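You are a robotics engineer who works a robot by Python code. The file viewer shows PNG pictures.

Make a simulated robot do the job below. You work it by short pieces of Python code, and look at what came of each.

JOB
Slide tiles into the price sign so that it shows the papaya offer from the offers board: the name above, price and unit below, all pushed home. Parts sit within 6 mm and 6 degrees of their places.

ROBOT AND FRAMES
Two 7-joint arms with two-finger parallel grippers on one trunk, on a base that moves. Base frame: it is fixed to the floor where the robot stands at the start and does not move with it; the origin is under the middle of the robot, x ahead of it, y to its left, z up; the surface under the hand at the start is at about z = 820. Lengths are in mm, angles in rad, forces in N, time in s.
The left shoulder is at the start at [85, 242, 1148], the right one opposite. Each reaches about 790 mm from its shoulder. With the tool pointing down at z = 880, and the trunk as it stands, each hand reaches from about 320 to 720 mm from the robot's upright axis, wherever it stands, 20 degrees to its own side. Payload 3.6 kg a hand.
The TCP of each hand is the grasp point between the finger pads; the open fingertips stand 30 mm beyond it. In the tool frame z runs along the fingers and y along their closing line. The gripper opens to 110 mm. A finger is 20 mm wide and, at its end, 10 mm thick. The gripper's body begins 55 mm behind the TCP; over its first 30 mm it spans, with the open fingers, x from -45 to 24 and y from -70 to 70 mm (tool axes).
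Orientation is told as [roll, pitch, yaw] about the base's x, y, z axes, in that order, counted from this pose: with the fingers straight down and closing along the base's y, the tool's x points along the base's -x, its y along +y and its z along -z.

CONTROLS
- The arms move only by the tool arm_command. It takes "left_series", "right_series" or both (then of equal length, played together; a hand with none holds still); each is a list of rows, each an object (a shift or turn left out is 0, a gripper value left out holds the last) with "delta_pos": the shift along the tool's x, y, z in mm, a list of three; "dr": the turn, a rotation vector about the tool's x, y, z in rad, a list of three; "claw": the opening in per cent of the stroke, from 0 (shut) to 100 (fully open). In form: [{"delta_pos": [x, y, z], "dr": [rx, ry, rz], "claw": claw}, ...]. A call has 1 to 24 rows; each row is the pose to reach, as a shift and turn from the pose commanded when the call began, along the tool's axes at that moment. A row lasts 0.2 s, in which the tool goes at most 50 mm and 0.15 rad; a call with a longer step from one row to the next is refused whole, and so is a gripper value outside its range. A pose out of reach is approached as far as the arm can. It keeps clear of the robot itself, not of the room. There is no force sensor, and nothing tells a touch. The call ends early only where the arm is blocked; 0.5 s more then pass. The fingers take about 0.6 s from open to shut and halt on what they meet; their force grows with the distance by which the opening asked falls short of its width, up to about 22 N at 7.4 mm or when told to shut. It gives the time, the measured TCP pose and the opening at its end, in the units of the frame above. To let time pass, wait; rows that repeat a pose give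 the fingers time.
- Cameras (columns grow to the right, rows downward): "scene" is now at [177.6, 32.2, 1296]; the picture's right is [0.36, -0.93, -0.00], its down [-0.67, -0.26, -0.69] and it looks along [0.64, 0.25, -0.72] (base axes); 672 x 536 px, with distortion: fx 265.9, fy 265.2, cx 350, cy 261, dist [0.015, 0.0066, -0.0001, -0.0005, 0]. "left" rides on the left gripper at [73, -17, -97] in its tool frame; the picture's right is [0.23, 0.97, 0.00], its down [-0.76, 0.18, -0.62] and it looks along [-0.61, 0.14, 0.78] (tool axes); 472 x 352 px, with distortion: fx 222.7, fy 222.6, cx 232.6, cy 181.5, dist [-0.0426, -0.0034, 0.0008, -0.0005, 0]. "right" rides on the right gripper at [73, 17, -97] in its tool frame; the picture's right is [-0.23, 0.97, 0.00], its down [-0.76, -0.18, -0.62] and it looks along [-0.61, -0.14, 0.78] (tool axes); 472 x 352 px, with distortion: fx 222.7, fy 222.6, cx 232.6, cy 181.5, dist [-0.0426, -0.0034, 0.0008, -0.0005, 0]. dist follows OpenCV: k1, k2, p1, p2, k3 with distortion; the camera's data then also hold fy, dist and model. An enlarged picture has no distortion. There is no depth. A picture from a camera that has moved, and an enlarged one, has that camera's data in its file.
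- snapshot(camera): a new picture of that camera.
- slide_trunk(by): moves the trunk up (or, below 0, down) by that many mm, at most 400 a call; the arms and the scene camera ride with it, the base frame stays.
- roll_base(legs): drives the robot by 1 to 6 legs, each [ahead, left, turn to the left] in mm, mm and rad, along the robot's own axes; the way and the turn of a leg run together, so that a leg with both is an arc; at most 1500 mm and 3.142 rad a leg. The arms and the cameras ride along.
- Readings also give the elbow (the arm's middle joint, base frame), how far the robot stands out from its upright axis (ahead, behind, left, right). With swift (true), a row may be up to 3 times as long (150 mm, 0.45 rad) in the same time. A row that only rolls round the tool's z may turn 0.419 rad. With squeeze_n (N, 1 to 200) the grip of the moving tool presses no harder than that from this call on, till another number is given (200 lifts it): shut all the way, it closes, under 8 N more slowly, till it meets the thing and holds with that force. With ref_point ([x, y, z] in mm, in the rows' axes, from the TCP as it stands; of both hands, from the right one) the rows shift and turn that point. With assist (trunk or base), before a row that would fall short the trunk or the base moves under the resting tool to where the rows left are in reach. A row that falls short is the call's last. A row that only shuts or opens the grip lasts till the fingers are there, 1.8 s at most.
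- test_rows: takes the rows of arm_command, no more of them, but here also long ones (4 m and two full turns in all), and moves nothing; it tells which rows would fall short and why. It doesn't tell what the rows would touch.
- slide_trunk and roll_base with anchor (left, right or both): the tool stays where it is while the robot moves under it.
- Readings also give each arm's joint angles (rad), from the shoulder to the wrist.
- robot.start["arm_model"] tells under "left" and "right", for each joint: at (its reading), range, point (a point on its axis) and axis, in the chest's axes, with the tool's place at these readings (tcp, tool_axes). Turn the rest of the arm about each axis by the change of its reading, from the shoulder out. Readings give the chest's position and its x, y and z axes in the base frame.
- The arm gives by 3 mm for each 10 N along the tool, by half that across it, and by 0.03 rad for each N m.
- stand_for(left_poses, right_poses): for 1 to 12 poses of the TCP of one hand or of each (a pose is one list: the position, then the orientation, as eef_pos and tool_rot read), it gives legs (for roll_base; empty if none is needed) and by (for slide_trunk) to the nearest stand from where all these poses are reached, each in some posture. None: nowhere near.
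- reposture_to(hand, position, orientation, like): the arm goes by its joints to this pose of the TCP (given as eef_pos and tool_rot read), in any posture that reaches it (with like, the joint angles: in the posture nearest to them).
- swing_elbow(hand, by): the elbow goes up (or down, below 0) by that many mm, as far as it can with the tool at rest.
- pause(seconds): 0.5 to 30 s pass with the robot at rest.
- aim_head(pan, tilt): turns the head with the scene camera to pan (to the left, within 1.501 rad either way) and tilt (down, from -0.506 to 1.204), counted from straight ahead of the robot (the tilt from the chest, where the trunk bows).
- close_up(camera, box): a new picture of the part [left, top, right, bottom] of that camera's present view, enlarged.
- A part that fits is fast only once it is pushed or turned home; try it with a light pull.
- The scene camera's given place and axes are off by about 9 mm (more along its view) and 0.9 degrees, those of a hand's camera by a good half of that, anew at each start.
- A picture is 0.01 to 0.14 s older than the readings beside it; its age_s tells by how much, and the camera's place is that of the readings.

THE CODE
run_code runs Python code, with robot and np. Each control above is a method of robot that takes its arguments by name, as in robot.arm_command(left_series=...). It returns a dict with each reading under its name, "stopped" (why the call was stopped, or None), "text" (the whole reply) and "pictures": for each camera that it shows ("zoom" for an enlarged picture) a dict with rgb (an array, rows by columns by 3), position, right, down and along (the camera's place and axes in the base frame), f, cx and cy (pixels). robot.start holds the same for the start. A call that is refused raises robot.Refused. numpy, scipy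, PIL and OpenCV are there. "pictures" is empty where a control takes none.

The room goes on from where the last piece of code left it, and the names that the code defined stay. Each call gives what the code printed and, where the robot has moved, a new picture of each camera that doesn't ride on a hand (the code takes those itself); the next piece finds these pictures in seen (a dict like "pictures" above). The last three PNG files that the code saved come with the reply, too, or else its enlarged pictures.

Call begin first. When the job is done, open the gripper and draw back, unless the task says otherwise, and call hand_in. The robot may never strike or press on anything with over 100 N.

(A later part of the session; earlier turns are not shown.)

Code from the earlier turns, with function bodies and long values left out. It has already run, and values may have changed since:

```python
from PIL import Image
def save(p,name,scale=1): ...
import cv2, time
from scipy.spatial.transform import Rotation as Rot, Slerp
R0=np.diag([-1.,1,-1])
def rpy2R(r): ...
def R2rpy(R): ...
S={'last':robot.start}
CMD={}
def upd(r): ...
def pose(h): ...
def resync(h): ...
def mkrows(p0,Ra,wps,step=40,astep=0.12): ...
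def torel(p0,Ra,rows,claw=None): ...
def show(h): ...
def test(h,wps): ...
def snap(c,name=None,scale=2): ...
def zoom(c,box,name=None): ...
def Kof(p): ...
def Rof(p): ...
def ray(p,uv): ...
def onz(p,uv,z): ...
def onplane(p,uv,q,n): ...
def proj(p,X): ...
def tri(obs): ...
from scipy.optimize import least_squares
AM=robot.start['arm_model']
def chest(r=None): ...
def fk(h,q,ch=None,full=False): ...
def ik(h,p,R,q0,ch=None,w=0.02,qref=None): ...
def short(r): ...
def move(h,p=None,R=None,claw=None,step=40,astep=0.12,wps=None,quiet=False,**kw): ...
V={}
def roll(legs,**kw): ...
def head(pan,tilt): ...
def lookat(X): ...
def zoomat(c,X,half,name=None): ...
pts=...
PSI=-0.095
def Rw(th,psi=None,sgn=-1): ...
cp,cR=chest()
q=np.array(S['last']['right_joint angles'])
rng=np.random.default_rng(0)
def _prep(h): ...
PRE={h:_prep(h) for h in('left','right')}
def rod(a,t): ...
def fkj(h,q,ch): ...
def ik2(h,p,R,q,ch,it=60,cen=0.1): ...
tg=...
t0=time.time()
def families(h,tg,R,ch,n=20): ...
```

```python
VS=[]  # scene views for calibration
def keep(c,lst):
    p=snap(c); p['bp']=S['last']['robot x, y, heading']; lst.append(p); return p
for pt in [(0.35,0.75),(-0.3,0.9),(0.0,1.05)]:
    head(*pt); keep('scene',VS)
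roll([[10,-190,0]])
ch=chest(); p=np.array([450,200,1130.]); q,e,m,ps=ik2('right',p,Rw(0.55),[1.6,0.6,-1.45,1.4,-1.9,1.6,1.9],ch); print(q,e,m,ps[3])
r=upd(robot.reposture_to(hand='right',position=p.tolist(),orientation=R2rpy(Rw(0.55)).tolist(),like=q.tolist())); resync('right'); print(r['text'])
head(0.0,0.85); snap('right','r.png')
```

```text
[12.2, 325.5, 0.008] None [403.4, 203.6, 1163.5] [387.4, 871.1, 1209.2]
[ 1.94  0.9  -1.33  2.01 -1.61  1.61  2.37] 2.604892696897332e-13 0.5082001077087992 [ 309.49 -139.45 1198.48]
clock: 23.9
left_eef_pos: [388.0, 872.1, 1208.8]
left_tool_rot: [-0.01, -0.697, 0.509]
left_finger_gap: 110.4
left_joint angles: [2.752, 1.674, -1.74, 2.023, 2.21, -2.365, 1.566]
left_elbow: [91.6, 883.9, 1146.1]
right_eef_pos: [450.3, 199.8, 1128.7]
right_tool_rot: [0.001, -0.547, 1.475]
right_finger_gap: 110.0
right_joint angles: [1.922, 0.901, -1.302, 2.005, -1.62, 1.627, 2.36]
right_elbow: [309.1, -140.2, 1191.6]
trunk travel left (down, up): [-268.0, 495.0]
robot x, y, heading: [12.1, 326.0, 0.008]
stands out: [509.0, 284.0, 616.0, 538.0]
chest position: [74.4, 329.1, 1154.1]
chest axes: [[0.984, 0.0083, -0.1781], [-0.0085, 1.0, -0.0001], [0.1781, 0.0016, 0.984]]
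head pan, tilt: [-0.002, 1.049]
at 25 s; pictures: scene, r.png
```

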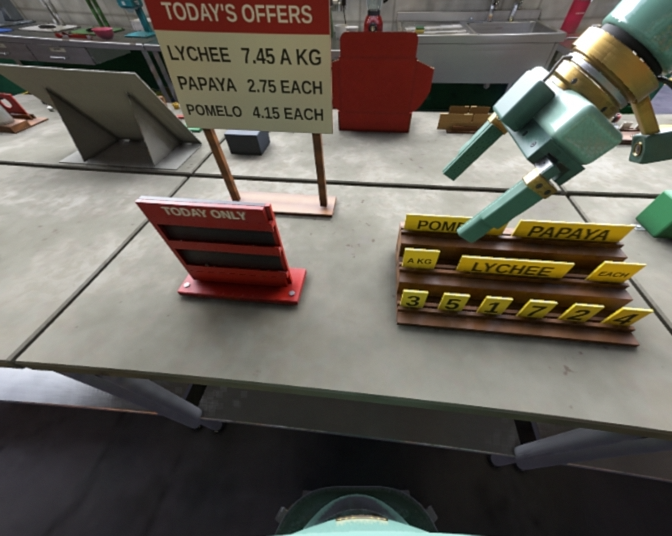

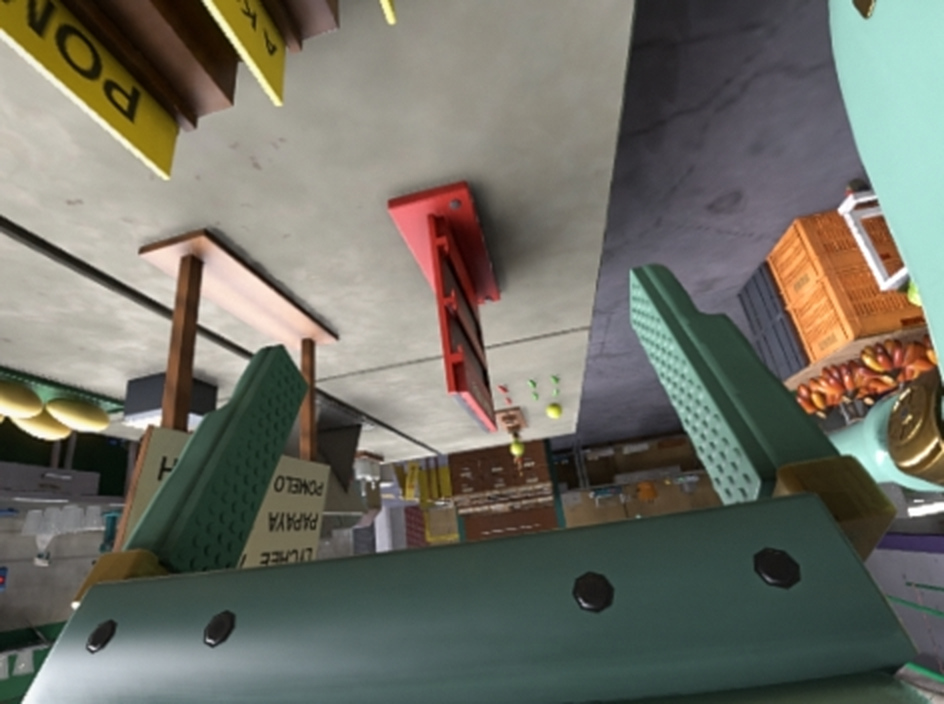

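```python
sift=cv2.SIFT_create(nfeatures=1500,contrastThreshold=0.02)
def feats(c,boxes):
    xs=[];ds=[];ps=[]
    for b in boxes:
        z=zoom(c,b); ps.append(z); g=cv2.cvtColor(z['rgb'].astype('uint8'),cv2.COLOR_RGB2GRAY)
        k,d=sift.detectAndCompute(g,None)
        if d is None: continue
        uv=np.array([x.pt for x in k]); xs.append((uv-[z['cx'],z['cy']])/z['f']); ds.append(d)
    return {'cam':c,'x':np.vstack(xs),'d':np.vstack(ds),'o':np.array(z['position'],float),'R':Rof(z),'pics':ps,'pose':pose(c) if c!='scene' else None,'full':snap(c)}
RB=[[0,0,236,176],[236,0,472,176],[40,100,236,246],[236,100,432,246]]
SB=[[0,0,336,268],[336,0,672,268],[0,200,336,468],[336,200,672,468],[190,130,480,362]]
t0=time.time(); F=[]
F.append(feats('right',RB)); print(time.time()-t0,len(F[-1]['x']),F[-1]['pics'][0]['rgb'].shape)
for pt in [(0,0.85),(0.45,0.7),(-0.45,0.8),(0.2,0.55),(-0.2,1.05)]:
    head(*pt); F.append(feats('scene',SB)); print(time.time()-t0,len(F[-1]['x']))
head(0,0.85)
save(F[0]['pics'][0],'a.png')
```

```text
6.059391260147095 2097 (351, 472, 3)
18.61413025856018 4380
32.520079612731934 5149
46.06039810180664 5209
59.250871658325195 6405
71.35710525512695 3251
at 33 s; pictures: scene, a.png
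```

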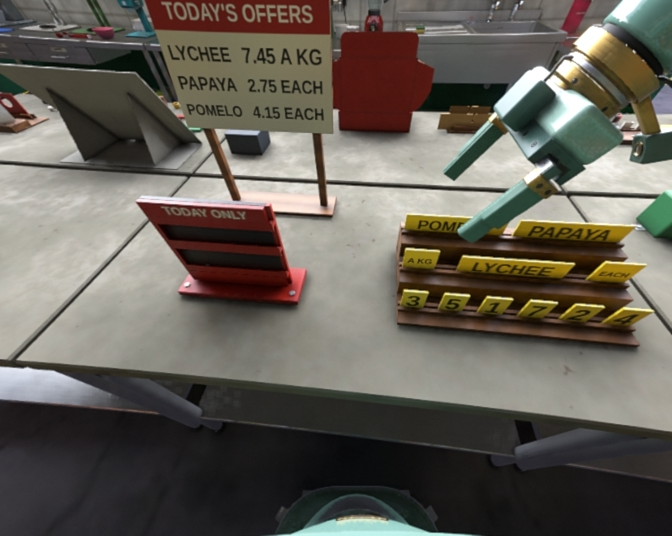

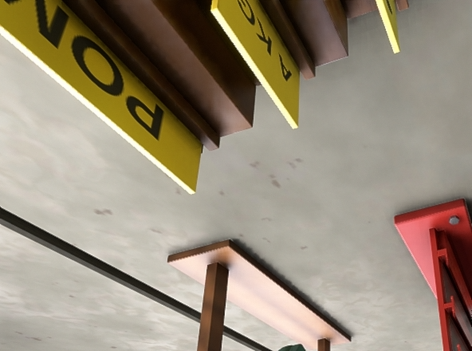

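```python
def ok(h,wps):
    p0,Ra=CMD[h]
    r=robot.test_rows(**{h+'_series':torel(p0,Ra,[(np.array(p,float),R) for p,R in wps])})
    good='every row is in reach' in r['text']
    if not good: print(r['text'])
    return good
def Rx(a): return Rot.from_euler('x',a).as_matrix()
def Ry(a): return Rot.from_euler('y',a).as_matrix()
def Rz(a): return Rot.from_euler('z',a).as_matrix()
views=[([450,300,1100],Rw(0.3,-0.3)),([400,300,1090],Rw(0.2,-0.6)),([400,200,1090],Rw(0.0,-0.7)),([420,50,1090],Rw(0.0,-0.5)),([400,0,1080],Rw(-0.2,-0.9)),([480,-60,1090],Rw(0.0,-0.1)),([520,0,1090],Rw(0.1,0.3)),([520,100,1090],Ry(0.35)@Rw(0.3,0)),([480,150,1090],Ry(-0.4)@Rw(0.3,-0.1)),([500,280,1080],Rw(0.5,0.1))]
for p,R in views:
    if ok('right',[(p,R)]):
        move('right',p,R); F.append(feats('right',RB)); print(S['last']['right_joint angles'],len(F[-1]['x']))
ims=[f['full']['rgb'] for f in F if f['cam']=='right']
while len(ims)%4: ims.append(ims[0]*0)
Image.fromarray(np.vstack([np.hstack(ims[i:i+4]) for i in range(0,len(ims),4)]).astype('uint8')).save('a.png')
```

```text
right [448.6, 301.7, 1101.4] [-0.004, -0.302, 1.271] gap 110.0 t 33.9 stopped None
[2.018, 0.489, -1.447, 1.916, -1.85, 1.712, 2.822] 1027
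right [398.8, 299.6, 1091.8] [0.001, -0.205, 0.967] gap 110.0 t 34.9 stopped None
[1.719, 0.353, -1.096, 2.068, -2.372, 2.328, 3.025] 1080
right [398.8, 199.6, 1093.0] [0.005, -0.01, 0.87] gap 110.0 t 35.9 stopped None
[1.799, 0.618, -1.162, 2.108, -2.258, 2.463, 2.869] 1476
right [419.4, 50.1, 1090.8] [0.007, -0.006, 1.069] gap 110.0 t 37.3 stopped None
[1.892, 1.091, -1.286, 2.098, -2.204, 2.405, 2.231] 1609
right [398.6, -0.6, 1079.8] [0.005, 0.195, 0.674] gap 110.0 t 38.6 stopped None
[2.042, 1.164, -1.524, 2.065, -2.328, 2.611, 2.354] 1386
right [480.7, -59.9, 1091.4] [0.0, -0.002, 1.473] gap 110.0 t 40.6 stopped None
[2.094, 1.183, -1.597, 1.742, -2.241, 2.32, 1.405] 1224
right [520.5, 2.1, 1090.0] [0.004, -0.103, 1.869] gap 110.0 t 41.7 stopped None
[2.039, 0.997, -1.588, 1.597, -2.08, 2.199, 1.143] 1031
right [518.8, 99.5, 1090.6] [0.361, -0.282, 1.47] gap 110.0 t 43.2 stopped None
[1.911, 0.756, -1.489, 1.386, -1.887, 2.335, 1.522] 1283
right [480.3, 149.9, 1090.9] [-0.421, -0.317, 1.603] gap 110.0 t 45.8 stopped None
[1.778, 0.991, -1.213, 2.199, -2.149, 1.723, 2.309] 1493
right [496.9, 282.4, 1079.7] [-0.001, -0.5, 1.672] gap 110.0 t 47.3 stopped None
[1.716, 0.546, -1.208, 1.728, -1.868, 1.768, 2.138] 1567
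at 47 s; pictures: scene, a.png
```

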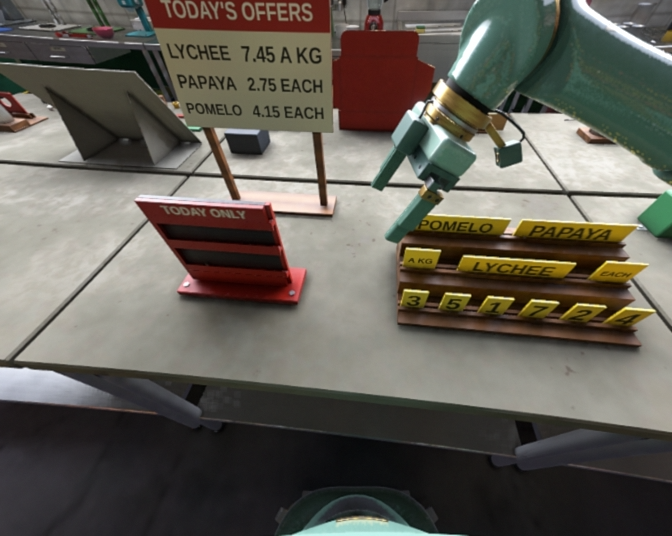

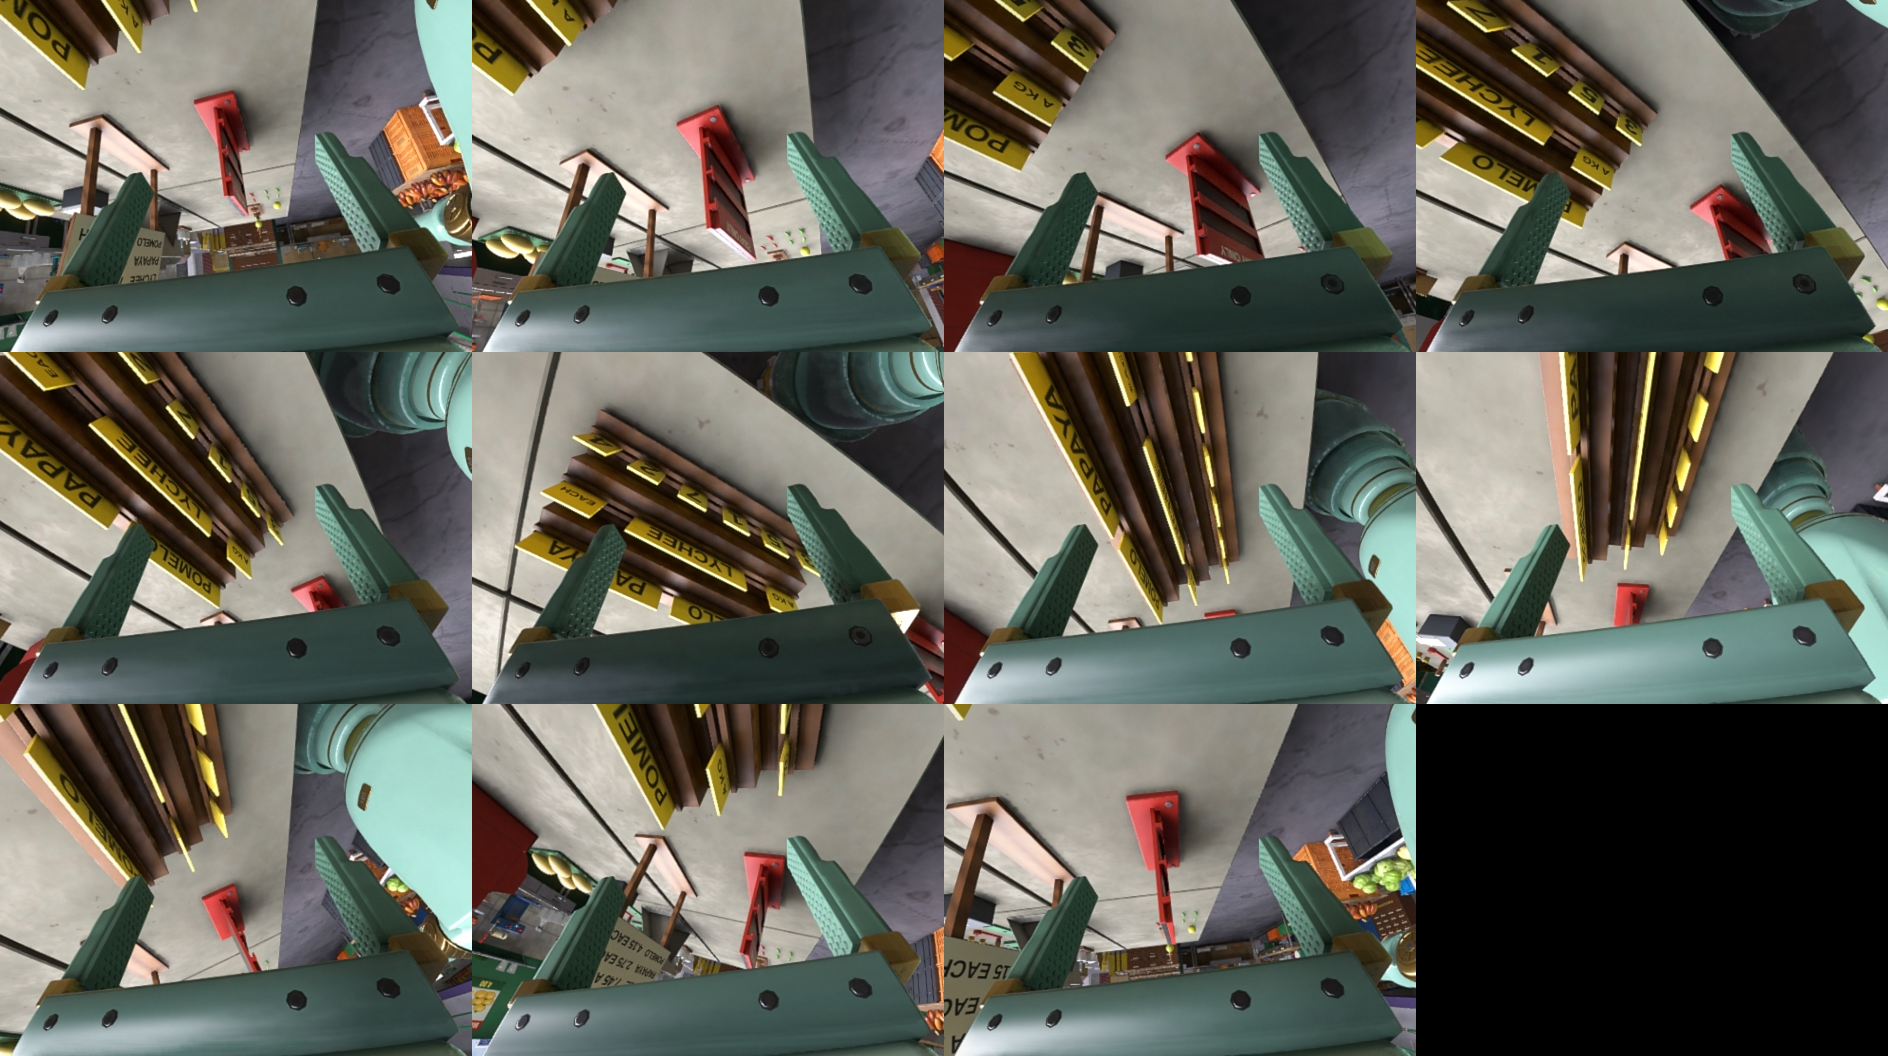

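```python
bf=cv2.BFMatcher()
def gmask(f):
    # drop features on the gripper for hand views
    if f['cam']=='scene': return np.ones(len(f['x']),bool)
    uv=f['x']*222.7+[232.6,181.5]
    poly=np.array([[-50,330],[10,275],[125,168],[142,166],[160,188],[122,280],[355,246],[308,165],[308,128],[335,125],[366,150],[425,222],[455,255],[520,400],[-50,420]],np.float32)
    return np.array([cv2.pointPolygonTest(poly,(float(a),float(b)),True)<-4 for a,b in uv])
for f in F:
    if 'm' not in f: f['m']=gmask(f)
def dirs(x): 
    v=np.c_[x,np.ones(len(x))]; return v/np.linalg.norm(v,axis=1)[:,None]
def epi(o1,v1,o2,v2):
    b=o2-o1; b=b/np.linalg.norm(b); n1=np.cross(b,v1); n2=np.cross(b,v2)
    return np.einsum('ij,ij->i',n1,v2)/np.sqrt((n1**2).sum(1)+(n2**2).sum(1))
def matchpair(a,b):
    ia=np.where(a['m'])[0]; ib=np.where(b['m'])[0]
    ms=bf.knnMatch(a['d'][ia],b['d'][ib],k=2)
    g=[(ia[m.queryIdx],ib[m.trainIdx]) for m,n in ms if m.distance<0.72*n.distance]
    if len(g)<8: return None
    g=np.array(g); xa,xb=a['x'][g[:,0]],b['x'][g[:,1]]
    va,vb=dirs(xa),dirs(xb); e=epi(a['o'],va@a['R'].T,b['o'],vb@b['R'].T)
    k=np.abs(e)<0.04
    if k.sum()<8: return None
    return va[k],vb[k]
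PAIRS={}
t0=time.time()
for i in range(len(F)):
    for j in range(i+1,len(F)):
        m=matchpair(F[i],F[j])
        if m is not None: PAIRS[i,j]=m
print(time.time()-t0,{k:len(v[0]) for k,v in PAIRS.items()})
def corr(f,x,i):
    c=x[0:6] if f['cam']=='scene' else x[6:12]; d=x[12+6*i:18+6*i]
    return f['o']+f['R']@c[:3]+d[:3], cv2.Rodrigues(d[3:]*1e-3)[0]@f['R']@cv2.Rodrigues(c[3:]*1e-3)[0]
def resid(x,sig):
    P=[corr(f,x,i) for i,f in enumerate(F)]; out=[]
    for (i,j),(va,vb) in PAIRS.items():
        e=epi(P[i][0],va@P[i][1].T,P[j][0],vb@P[j][1].T)/sig
        w=min(1,np.sqrt(60/len(e)))
        out.append(w*np.sign(e)*np.sqrt(np.log1p(e*e)))
    out.append(x[:12]/np.array([7,7,9,12,12,12,4,4,5,7,7,7])); out.append(x[12:]/np.tile([.3,.3,.3,1,1,1],len(F)))
    return np.concatenate(out)
x=np.zeros(12+6*len(F))
for sig in (0.01,0.003,0.001):
    s=least_squares(resid,x,args=(sig,),max_nfev=25); x=s.x; print(sig,s.cost,x[:12],time.time()-t0)
print(np.sqrt(np.diag(np.linalg.inv(s.jac.T@s.jac)))[:12]); print(x[12:].reshape(-1,6))
```

```text
26.651026010513306 {(0, 2): 8, (0, 3): 8, (0, 4): 8, (0, 6): 83, (0, 7): 34, (0, 8): 31, (0, 9): 12, (0, 12): 14, (0, 13): 33, (0, 14): 107, (0, 15): 118, (1, 2): 576, (1, 3): 634, (1, 4): 696, (1, 5): 890, (1, 6): 50, (1, 7): 132, (1, 8): 74, (1, 9): 40, (1, 10): 45, (1, 11): 12, (1, 12): 13, (1, 14): 38, (1, 15): 33, (2, 3): 208, (2, 4): 1008, (2, 5): 327, (2, 6): 47, (2, 7): 123, (2, 8): 33, (2, 9): 16, (2, 10): 8, (2, 14): 91, (2, 15): 33, (3, 4): 335, (3, 5): 807, (3, 6): 62, (3, 7): 143, (3, 8): 71, (3, 9): 52, (3, 10): 85, (3, 11): 15, (3, 12): 21, (3, 13): 14, (3, 14): 24, (3, 15): 45, (4, 5): 370, (4, 6): 59, (4, 7): 104, (4, 8): 78, (4, 9): 35, (4, 10): 27, (4, 12): 30, (4, 13): 24, (4, 14): 72, (4, 15): 35, (5, 6): 41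, (5, 7): 95, (5, 8): 84, (5, 9): 42, (5, 10): 48, (5, 11): 17, (5, 12): 16, (5, 14): 23, (5, 15): 30, (6, 7): 45, (6, 8): 51, (6, 9): 18, (6, 10): 9, (6, 13): 9, (6, 14): 26, (6, 15): 39, (7, 8): 58, (7, 9): 13, (7, 11): 11, (7, 12): 8, (7, 14): 19, (7, 15): 21, (8, 9): 31, (8, 10): 25, (8, 11): 17, (8, 14): 22, (8, 15): 23, (9, 10): 142, (9, 11): 15, (9, 12): 11, (9, 13): 8, (9, 14): 45, (10, 11): 15, (10, 12): 8, (10, 14): 12, (11, 12): 33, (11, 13): 21, (12, 13): 48, (12, 15): 10, (13, 14): 9, (13, 15): 22, (14, 15): 77}
0.01 946.4027378762572 [ -5.38   5.48  -7.1    7.02 -12.96   5.41   2.11 -10.21   1.01  -0.56
  -6.6   13.29] 88.56831049919128
0.003 2213.3822094046513 [ -9.5    3.05  -7.15   2.79  -5.67   5.94   3.15 -12.05   2.02  -2.76
  -5.87  13.93] 132.80084896087646
0.001 3841.982027736091 [-10.21   2.58  -6.9    1.25  -4.14   6.27   4.31 -12.98   2.58  -3.63
  -6.87  12.8 ] 178.05972862243652
[0.44 0.56 0.48 0.91 0.95 0.77 0.41 0.44 0.42 0.79 0.84 0.78]
[[-0.   -0.37 -0.18  1.39  0.86 -1.1 ]
 [ 0.07  0.01  0.1  -0.17  0.08 -0.06]
 [-0.01 -0.12 -0.07 -0.46  0.68 -0.35]
 [ 0.07  0.11  0.01  0.11 -0.77  0.51]
 [-0.01 -0.05 -0.2  -0.17  0.47 -0.07]
 [ 0.09  0.02  0.12 -0.14 -0.74 -0.07]
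 [ 0.52  0.23  0.43 -1.38 -0.56 -0.02]
 [-0.08  0.21  0.07  0.54  1.54  0.14]
 [-0.41 -0.29  0.08 -0.67 -0.05 -0.25]
 [-0.25 -0.34 -0.36  0.3   0.01 -0.17]
 [-0.1   0.18 -0.18  0.51 -1.85  0.94]
 [ 0.15  0.18 -0.03 -0.47 -0.66  0.75]
 [-0.39 -0.17  0.03  0.29  0.55  0.51]
 [ 0.31  0.1   0.13 -0.13 -0.18  0.66]
 [ 0.19  0.1   0.17  0.19 -0.27 -0.73]
 [-0.13  0.21 -0.12 -0.91  1.06  0.09]]
at 47 s; pictures: none, as the robot has not moved
```

```python
from PIL import ImageDraw
CAL={'scene':x[:6].copy(),'right':x[6:12].copy(),'left':np.zeros(6)}
def cal(p,c,cc=None):
    cc=CAL[c] if cc is None else cc
    R=Rof(p); q=dict(p); q['position']=np.array(p['position'])+R@cc[:3]; R2=R@cv2.Rodrigues(np.array(cc[3:])*1e-3)[0]
    q['right'],q['down'],q['along']=R2.T; return q
def grid(p,name=None,scale=2,step=20,marks=()):
    im=Image.fromarray(p['rgb'].astype('uint8')).resize((p['rgb'].shape[1]*scale,p['rgb'].shape[0]*scale),Image.LANCZOS); d=ImageDraw.Draw(im)
    for uvs,col in marks:
        for u,v in uvs:
            u=(u+.5)*scale-.5; v=(v+.5)*scale-.5; d.line([u-5,v,u+5,v],fill=col); d.line([u,v-5,u,v+5],fill=col)
    if name: im.save(name)
    return im
P,R=pose('right')
for nm,box,sy in [('a.png',[95,150,195,225],-1),('b.png',[290,115,390,190],1)]:
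    z=zoom('right',box); X=np.array([P+R@np.array([sx*10,sy*yy,30]) for sx in(-1,1) for yy in(55,65)])
    grid(z,nm,marks=[(proj(z,X),'red'),(proj(cal(z,'right'),X),'yellow')]); V['tip'+nm[0]]=z
print(Rof(z).T@R, R.T@(z['position']-P))
```

```text
[[-0.23  0.97 -0.  ]
 [-0.76 -0.18 -0.62]
 [-0.61 -0.14  0.78]] [ 74.53  14.16 -98.73]
at 47 s; pictures: a.png, b.png
```

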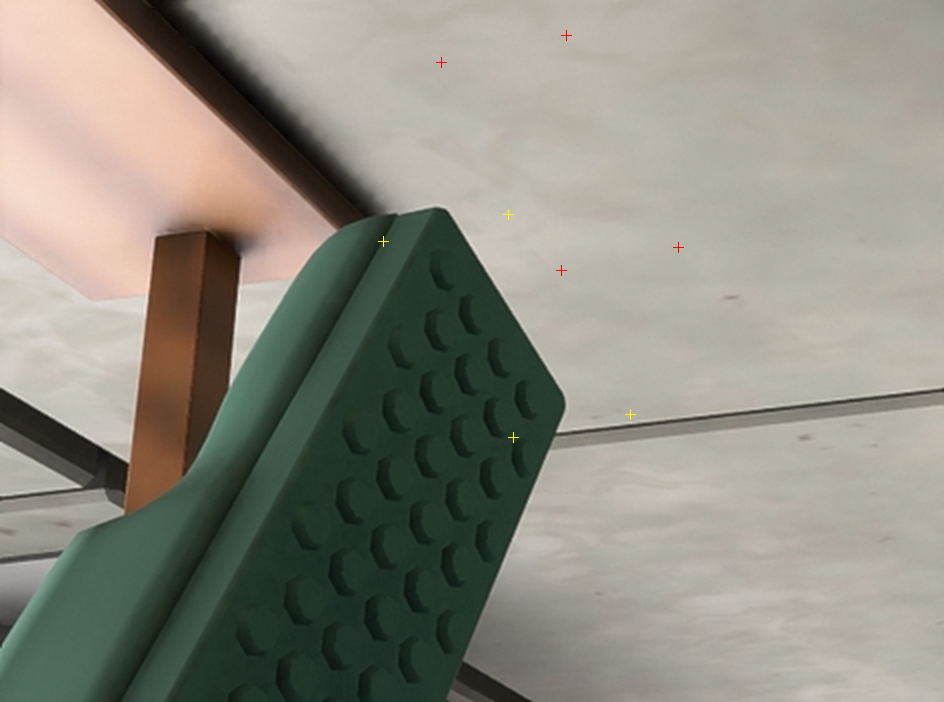

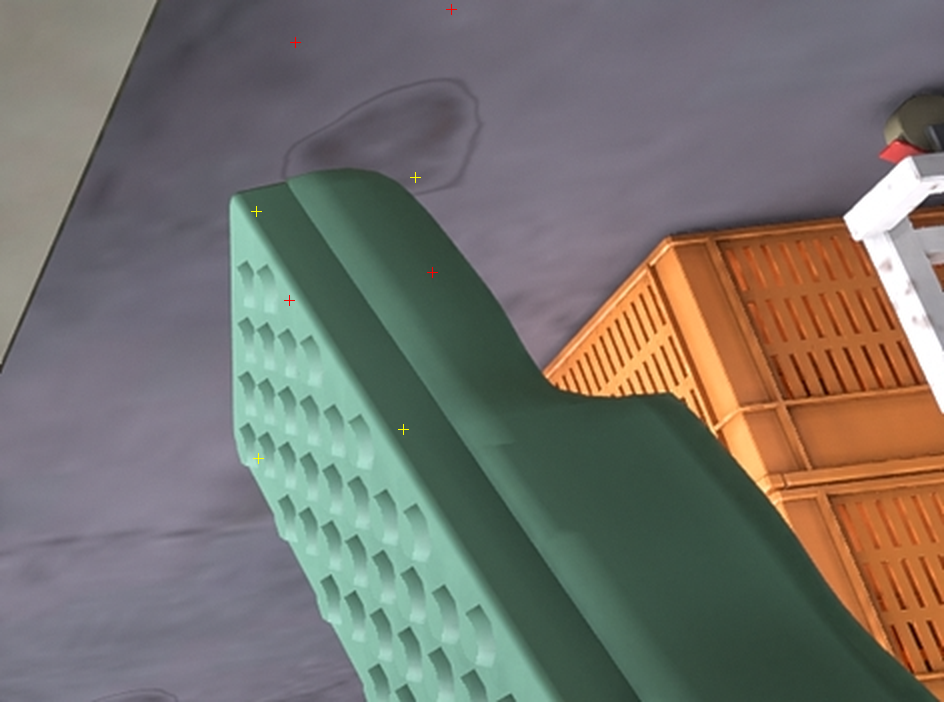

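```python
r=robot.snapshot(camera='right'); print(r.keys()); print(r['text'])
print(CMD['right'][0],R2rpy(CMD['right'][1])*1000,S['last']['right_eef_pos'],S['last']['right_tool_rot'])
for i in range(3):
    r=upd(robot.pause(seconds=0.5)); p=snap('right'); P,R=pose('right'); print(r['right_eef_pos'],r['right_tool_rot'],R.T@(p['position']-P),p['position'])
for f in F:
    if f['cam']=='right': print(f['pose'][1].T@(f['o']-f['pose'][0]), Rot.from_matrix(f['pose'][1].T@f['R']).as_rotvec()*1000, [np.linalg.norm(q['position']-f['o']).round(2) for q in f['pics']])
```

```text
dict_keys(['stopped', 'text', 'taken', 'pictures'])
taken
[ 500.  280. 1080.] [   0.  -500.  1670.8] [496.9, 282.4, 1079.7] [-0.001, -0.5, 1.672]
[496.6, 282.4, 1079.9] [-0.002, -0.505, 1.674] [ 74.79  14.25 -98.96] [ 493.9  168.2 1130.3]
[496.7, 282.3, 1079.9] [-0.002, -0.505, 1.674] [ 74.69  14.34 -98.91] [ 493.9  168.2 1130.3]
[496.7, 282.3, 1079.9] [-0.002, -0.505, 1.674] [ 74.69  14.34 -98.91] [ 493.9  168.2 1130.3]
[ 73.31  16.42 -98.35] [-479.65 -603.03 1722.15] [np.float64(0.0), np.float64(0.0), np.float64(0.0), np.float64(0.0)]
[ 73.13  17.15 -97.11] [-478.82 -602.8  1724.82] [np.float64(0.0), np.float64(0.0), np.float64(0.0), np.float64(0.0)]
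[ 72.7   15.86 -97.01] [-480.29 -602.44 1723.19] [np.float64(0.0), np.float64(0.0), np.float64(0.0), np.float64(0.0)]
[ 71.69  14.94 -95.95] [-477.87 -602.37 1722.89] [np.float64(0.0), np.float64(0.0), np.float64(0.0), np.float64(0.0)]
[ 71.22  16.15 -96.42] [-476.06 -603.13 1722.79] [np.float64(0.0), np.float64(0.0), np.float64(0.0), np.float64(0.0)]
[ 71.06  14.94 -97.61] [-474.83 -601.46 1725.  ] [np.float64(0.0), np.float64(0.0), np.float64(0.0), np.float64(0.0)]
[ 73.25  15.3  -95.85] [-479.39 -603.05 1724.59] [np.float64(0.0), np.float64(0.0), np.float64(0.0), np.float64(0.0)]
[ 74.43  14.89 -96.3 ] [-478.66 -603.23 1722.65] [np.float64(0.0), np.float64(0.0), np.float64(0.0), np.float64(0.0)]
[ 73.69  14.73 -96.49] [-480.27 -601.33 1725.15] [np.float64(0.0), np.float64(0.0), np.float64(0.0), np.float64(0.0)]
[ 73.37  17.35 -96.53] [-478.57 -603.3  1722.8 ] [np.float64(0.0), np.float64(0.0), np.float64(0.0), np.float64(0.0)]
[ 74.53  14.16 -98.73] [-480.46 -603.82 1724.02] [np.float64(0.0), np.float64(0.0), np.float64(0.0), np.float64(0.0)]
at 49 s; pictures: scene
```

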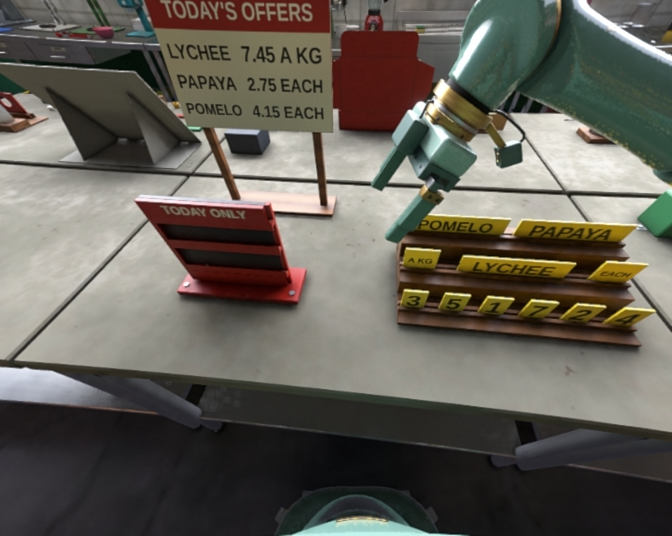

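```python
FR=[f for f in F if f['cam']=='right']
MR=Rot.from_matrix([f['pose'][1].T@f['R'] for f in FR]).mean().as_matrix(); MP=np.array([73,16.6,-97.])
print(MR.T.round(4)*100)
def tcp_from(p):
    R=Rof(p)@MR.T; return np.array(p['position'])-R@MP,R
for f,(p,R) in zip(FR[1:],views):
    P2,R2=tcp_from(f['full']); print(P2-p, Rot.from_matrix(R2@R.T).as_rotvec()*1000,'|',f['pose'][0]-p,Rot.from_matrix(f['pose'][1]@R.T).as_rotvec()*1000)
```

```text
[[-22.73  97.38  -0.03]
 [-76.15 -17.79 -62.33]
 [-60.71 -14.15  78.2 ]]
[-1.94  1.7   1.47] [ 1.14 -3.56 -1.89] | [-1.4  1.7  1.4] [ 0.78 -4.24 -0.98]
[-0.48 -0.42  1.95] [ 5.91 -1.96 -2.74] | [-1.2 -0.4  1.8] [ 4.68 -2.02 -3.6 ]
[ 0.87 -0.49  1.91] [10.06 -2.53 -0.06] | [-1.2 -0.4  3. ] [10.87 -2.62 -0.77]
[0.72 1.26 0.15] [ 6.41  2.3  -1.4 ] | [-0.6  0.1  0.8] [ 8.62  3.26 -1.78]
[ 1.03 -1.   -0.14] [4.07 1.08 1.17] | [-1.4 -0.6 -0.2] [ 6.95 -0.86  2.22]
[ 1.99 -0.23  0.29] [2.71 0.27 1.31] | [0.7 0.1 1.4] [ 1.99 -0.2   2.2 ]
[ 2.52  1.35 -0.81] [ 2.22  4.13 -0.71] | [0.5 2.1 0. ] [ 1.69  4.69 -1.39]
[ 0.17 -0.99 -0.64] [ 0.55 -1.53  3.61] | [-1.2 -0.5  0.6] [ 0.3  -3.87  3.77]
[-0.19 -0.22  0.13] [ 2.62 -2.01  3.56] | [ 0.3 -0.1  0.9] [ 2.55 -1.19  3.15]
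[-0.48  0.57  0.68] [ 1.85 -0.05  0.51] | [-3.1  2.4 -0.3] [ 0.09 -0.87  0.72]
at 49 s; pictures: none, as the robot has not moved
```

```python
ptsS={'boltR':[(486,477),(533,399),(281,477)],'boltL':[(223,369),(160,412),(164,296)],'TLF':[(72,58),(67,139),(257,35)],'TRF':[(360,137),(501,126),(417,181)],'dot':[(270,314),(245,334),(227,276)]}
for k,u in ptsS.items(): print(k,tri(list(zip([cal(V[n],'scene') for n in('s0_sign','s1_sign','s0b_sign')],u))))
for k,u in pts.items(): print(k,tri(list(zip([cal(V[n],'scene') for n in('s0_rack','s1_rack')],u))))
z=zoom('right',[170,80,260,147],'a.png'); V['r_m0']=z; grid(z,'a.png')
z=zoom('right',[170,140,260,207]); V['r_m0b']=z; grid(z,'b.png')
```

```text
boltR (array([499.81, 467.04, 837.51]), [0.68, 0.93, 0.8])
boltL (array([522.06, 695.01, 836.97]), [0.92, 1.28, 1.54])
TLF (array([ 537.9 ,  688.12, 1040.49]), [0.89, 0.73, 1.18])
TRF (array([ 519.5 ,  480.44, 1040.92]), [2.62, 0.53, 2.62])
dot (array([532.32, 634.21, 890.05]), [0.93, 0.64, 1.26])
3TL (array([468.72, 243.56, 892.23]), [0.43, 0.43])
3TR (array([463.77, 198.35, 892.31]), [2.19, 2.19])
5TL (array([460.67, 168.57, 894.51]), [1.72, 1.72])
5TR (array([456.56, 125.19, 892.72]), [1.48, 1.48])
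7TL (array([447.56,  20.78, 893.32]), [1.49, 1.49])
7TR (array([441.63, -22.87, 892.61]), [1.0, 1.0])
2TL (array([440.99, -52.51, 893.42]), [1.99, 1.99])
2TR (array([434.17, -96.6 , 893.98]), [0.53, 0.53])
EACH_TL (array([ 503.71, -114.2 ,  932.31]), [0.47, 0.47])
EACH_TR (array([ 497.53, -178.12,  931.25]), [0.73, 0.73])
PAP_TL (array([585.1 ,  12.73, 960.34]), [0.19, 0.19])
PAP_TR (array([ 564.6 , -183.26,  962.15]), [0.61, 0.61])
POM_TL (array([606.2 , 229.13, 960.9 ]), [0.08, 0.08])
POM_TR (array([587.21,  32.78, 961.41]), [0.53, 0.53])
LY_TL (array([526.91, 127.32, 921.45]), [0.34, 0.34])
LY_TR (array([507.33, -68.98, 922.24]), [0.92, 0.92])
rackFL (array([437.02, 251.53, 824.03]), [1.02, 1.02])
at 49 s; pictures: a.png, b.png
```

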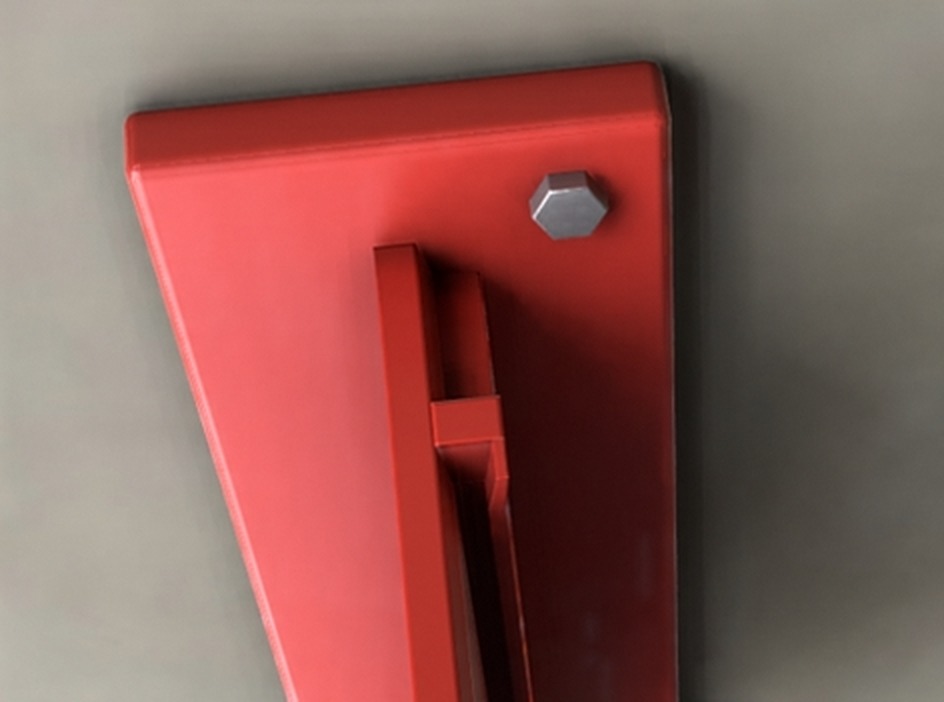

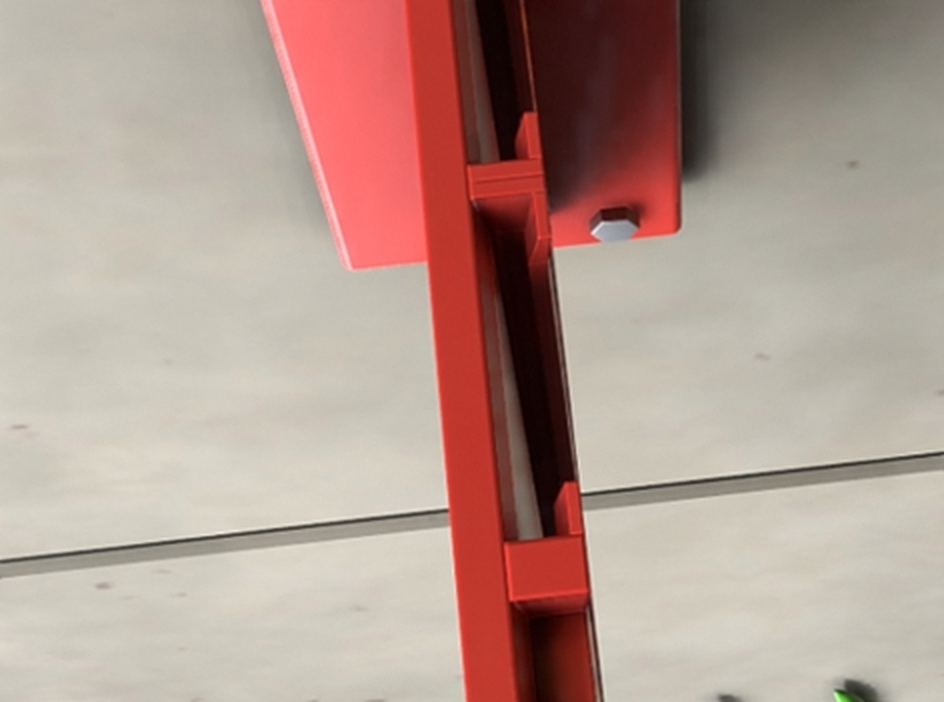

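```python
PSI=-0.097; SO=np.array([523.,472.,0]); SR=Rz(PSI)
def W(n,a,z): return SO+SR@np.array([n,a,z],float)
def Sg(X): return (np.array(X)-SO)@SR
def csnap(c): return cal(snap(c),c)
def czoom(c,box): return cal(zoom(c,box),c)
def zat(c,X,half):
    p=csnap(c); u,v=proj(p,X)[0]; H,Wd=p['rgb'].shape[:2]; hh=half*H/Wd
    u=np.clip(u,half,Wd-half); v=np.clip(v,hh,H-hh)
    return czoom(c,[round(u-half),round(v-hh),round(u+half),round(v+hh)])
TH=0.45
move('right',W(0,-90,1020),Rw(TH),claw=30)
upd(robot.pause(seconds=0.5))
P,R=tcp_from(snap('right')); print(Sg(P))
z=zat('scene',P+R@np.array([25,0,-60]),110); V['hand1']=z
X=[P+R@np.array(v) for v in [(0,0,0),(10,16.5,30),(-10,16.5,30),(80,23,-87),(24,70,-55),(-45,70,-55)]]
grid(z,'a.png',marks=[(proj(z,X),'yellow')])
V['m1u']=zat('right',W(0,0,980),50); grid(V['m1u'],'b.png')
V['m1l']=zat('right',W(0,0,905),45); grid(V['m1l'],'c.png')
```

```text
right [514.6, 383.6, 1022.7] [0.001, -0.454, 1.471] gap 33.5 t 50.5 stopped None
[   1.06  -88.17 1021.49]
at 51 s; pictures: scene, a.png, b.png, c.png
```

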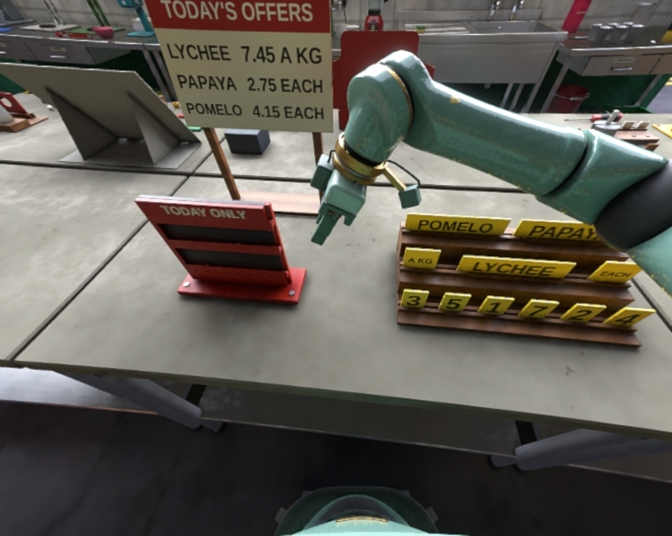

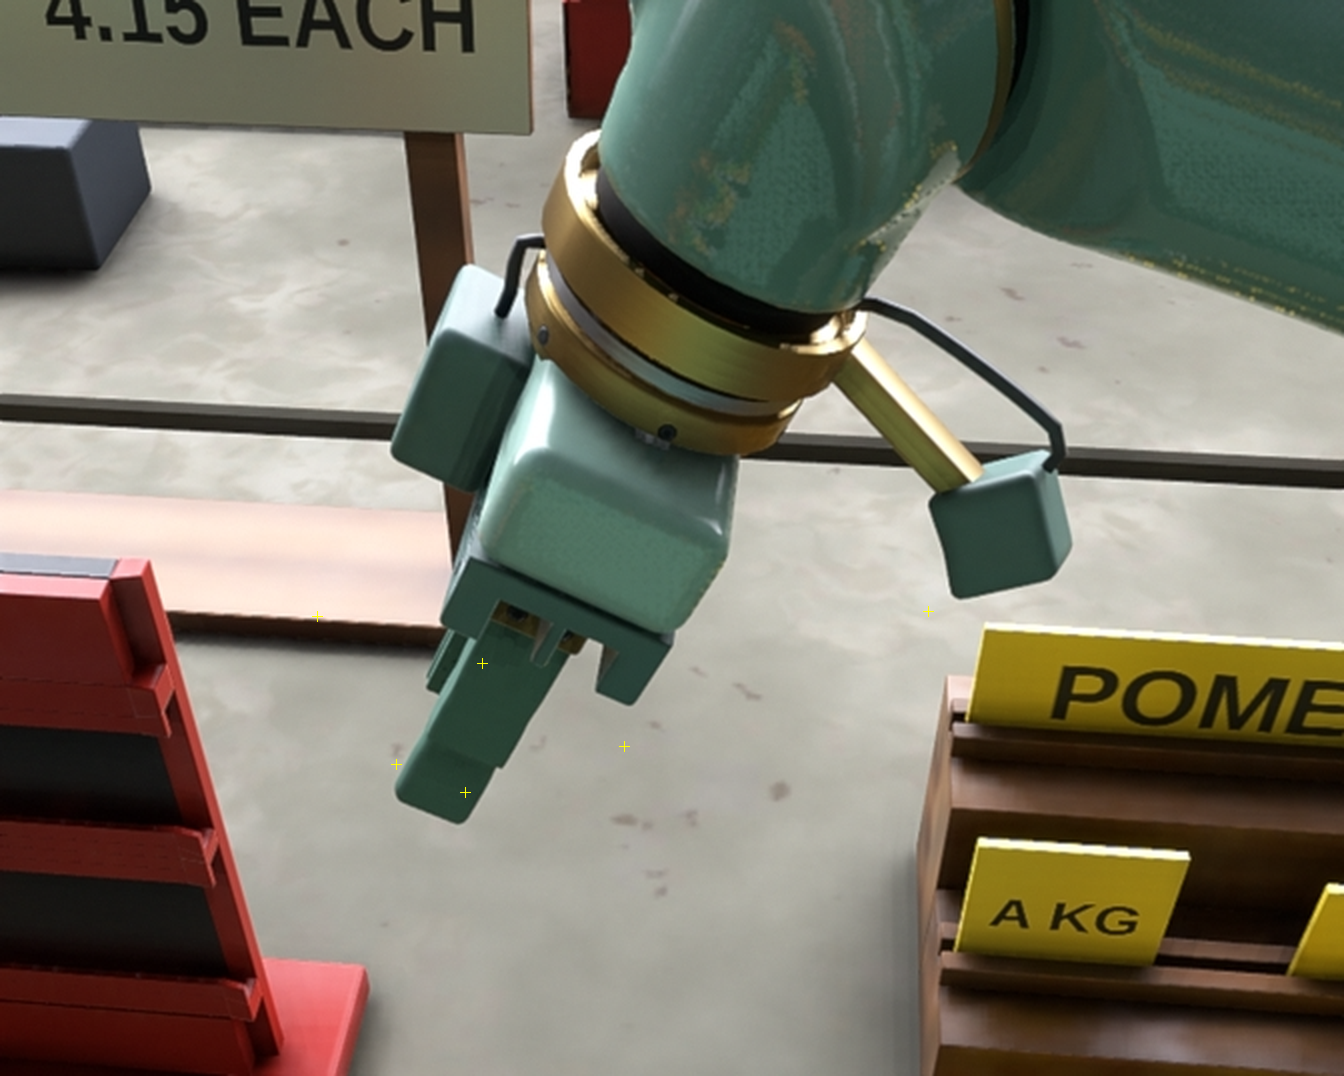

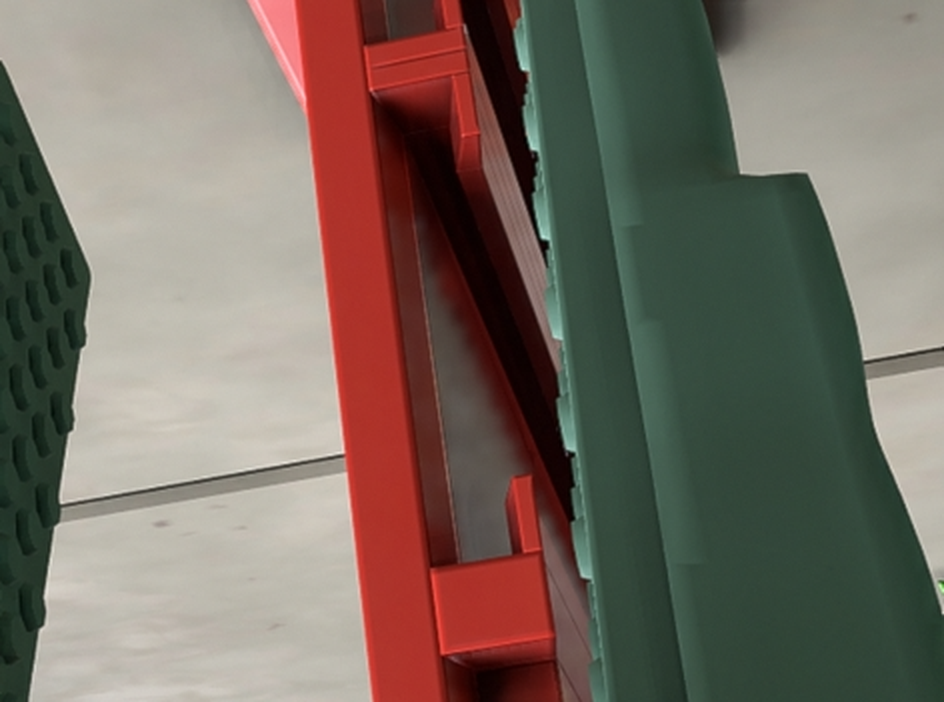

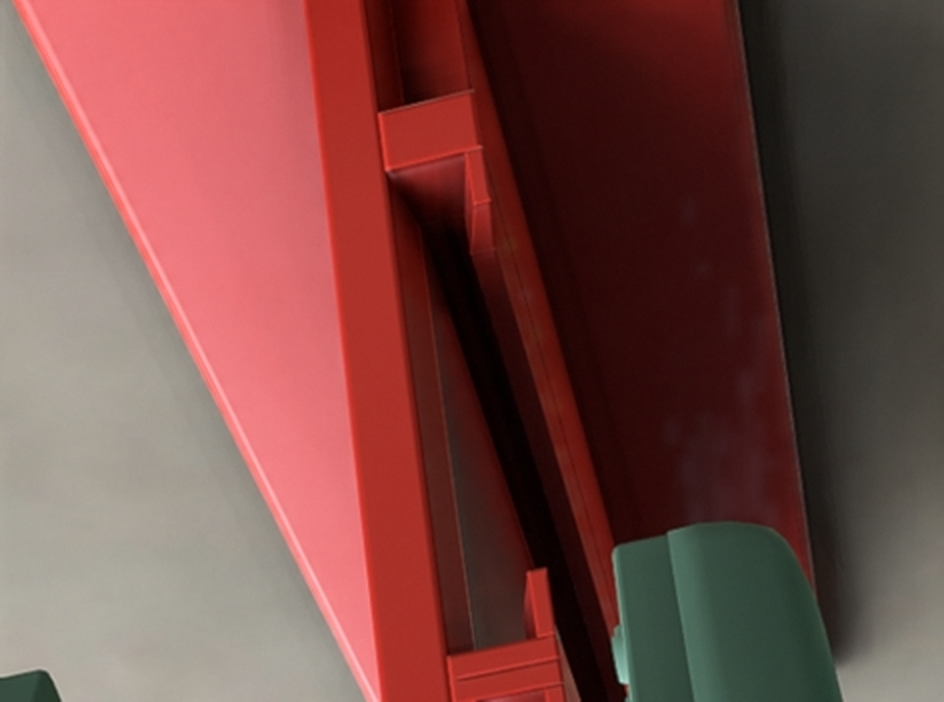

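```python
move('right',W(-15,-70,935),Rw(TH),claw=60); upd(robot.pause(seconds=0.5))
V['m2l']=zat('right',W(0,0,905),60); grid(V['m2l'],'a.png')
V['m2u']=zat('right',W(0,0,965),60); grid(V['m2u'],'b.png')
V['m2s']=zat('scene',W(0,0,945),56); grid(V['m2s'],'c.png')
```

```text
right [500.7, 406.5, 937.0] [-0.002, -0.454, 1.473] gap 66.3 t 52.1 stopped None
at 53 s; pictures: scene, a.png, b.png, c.png
```

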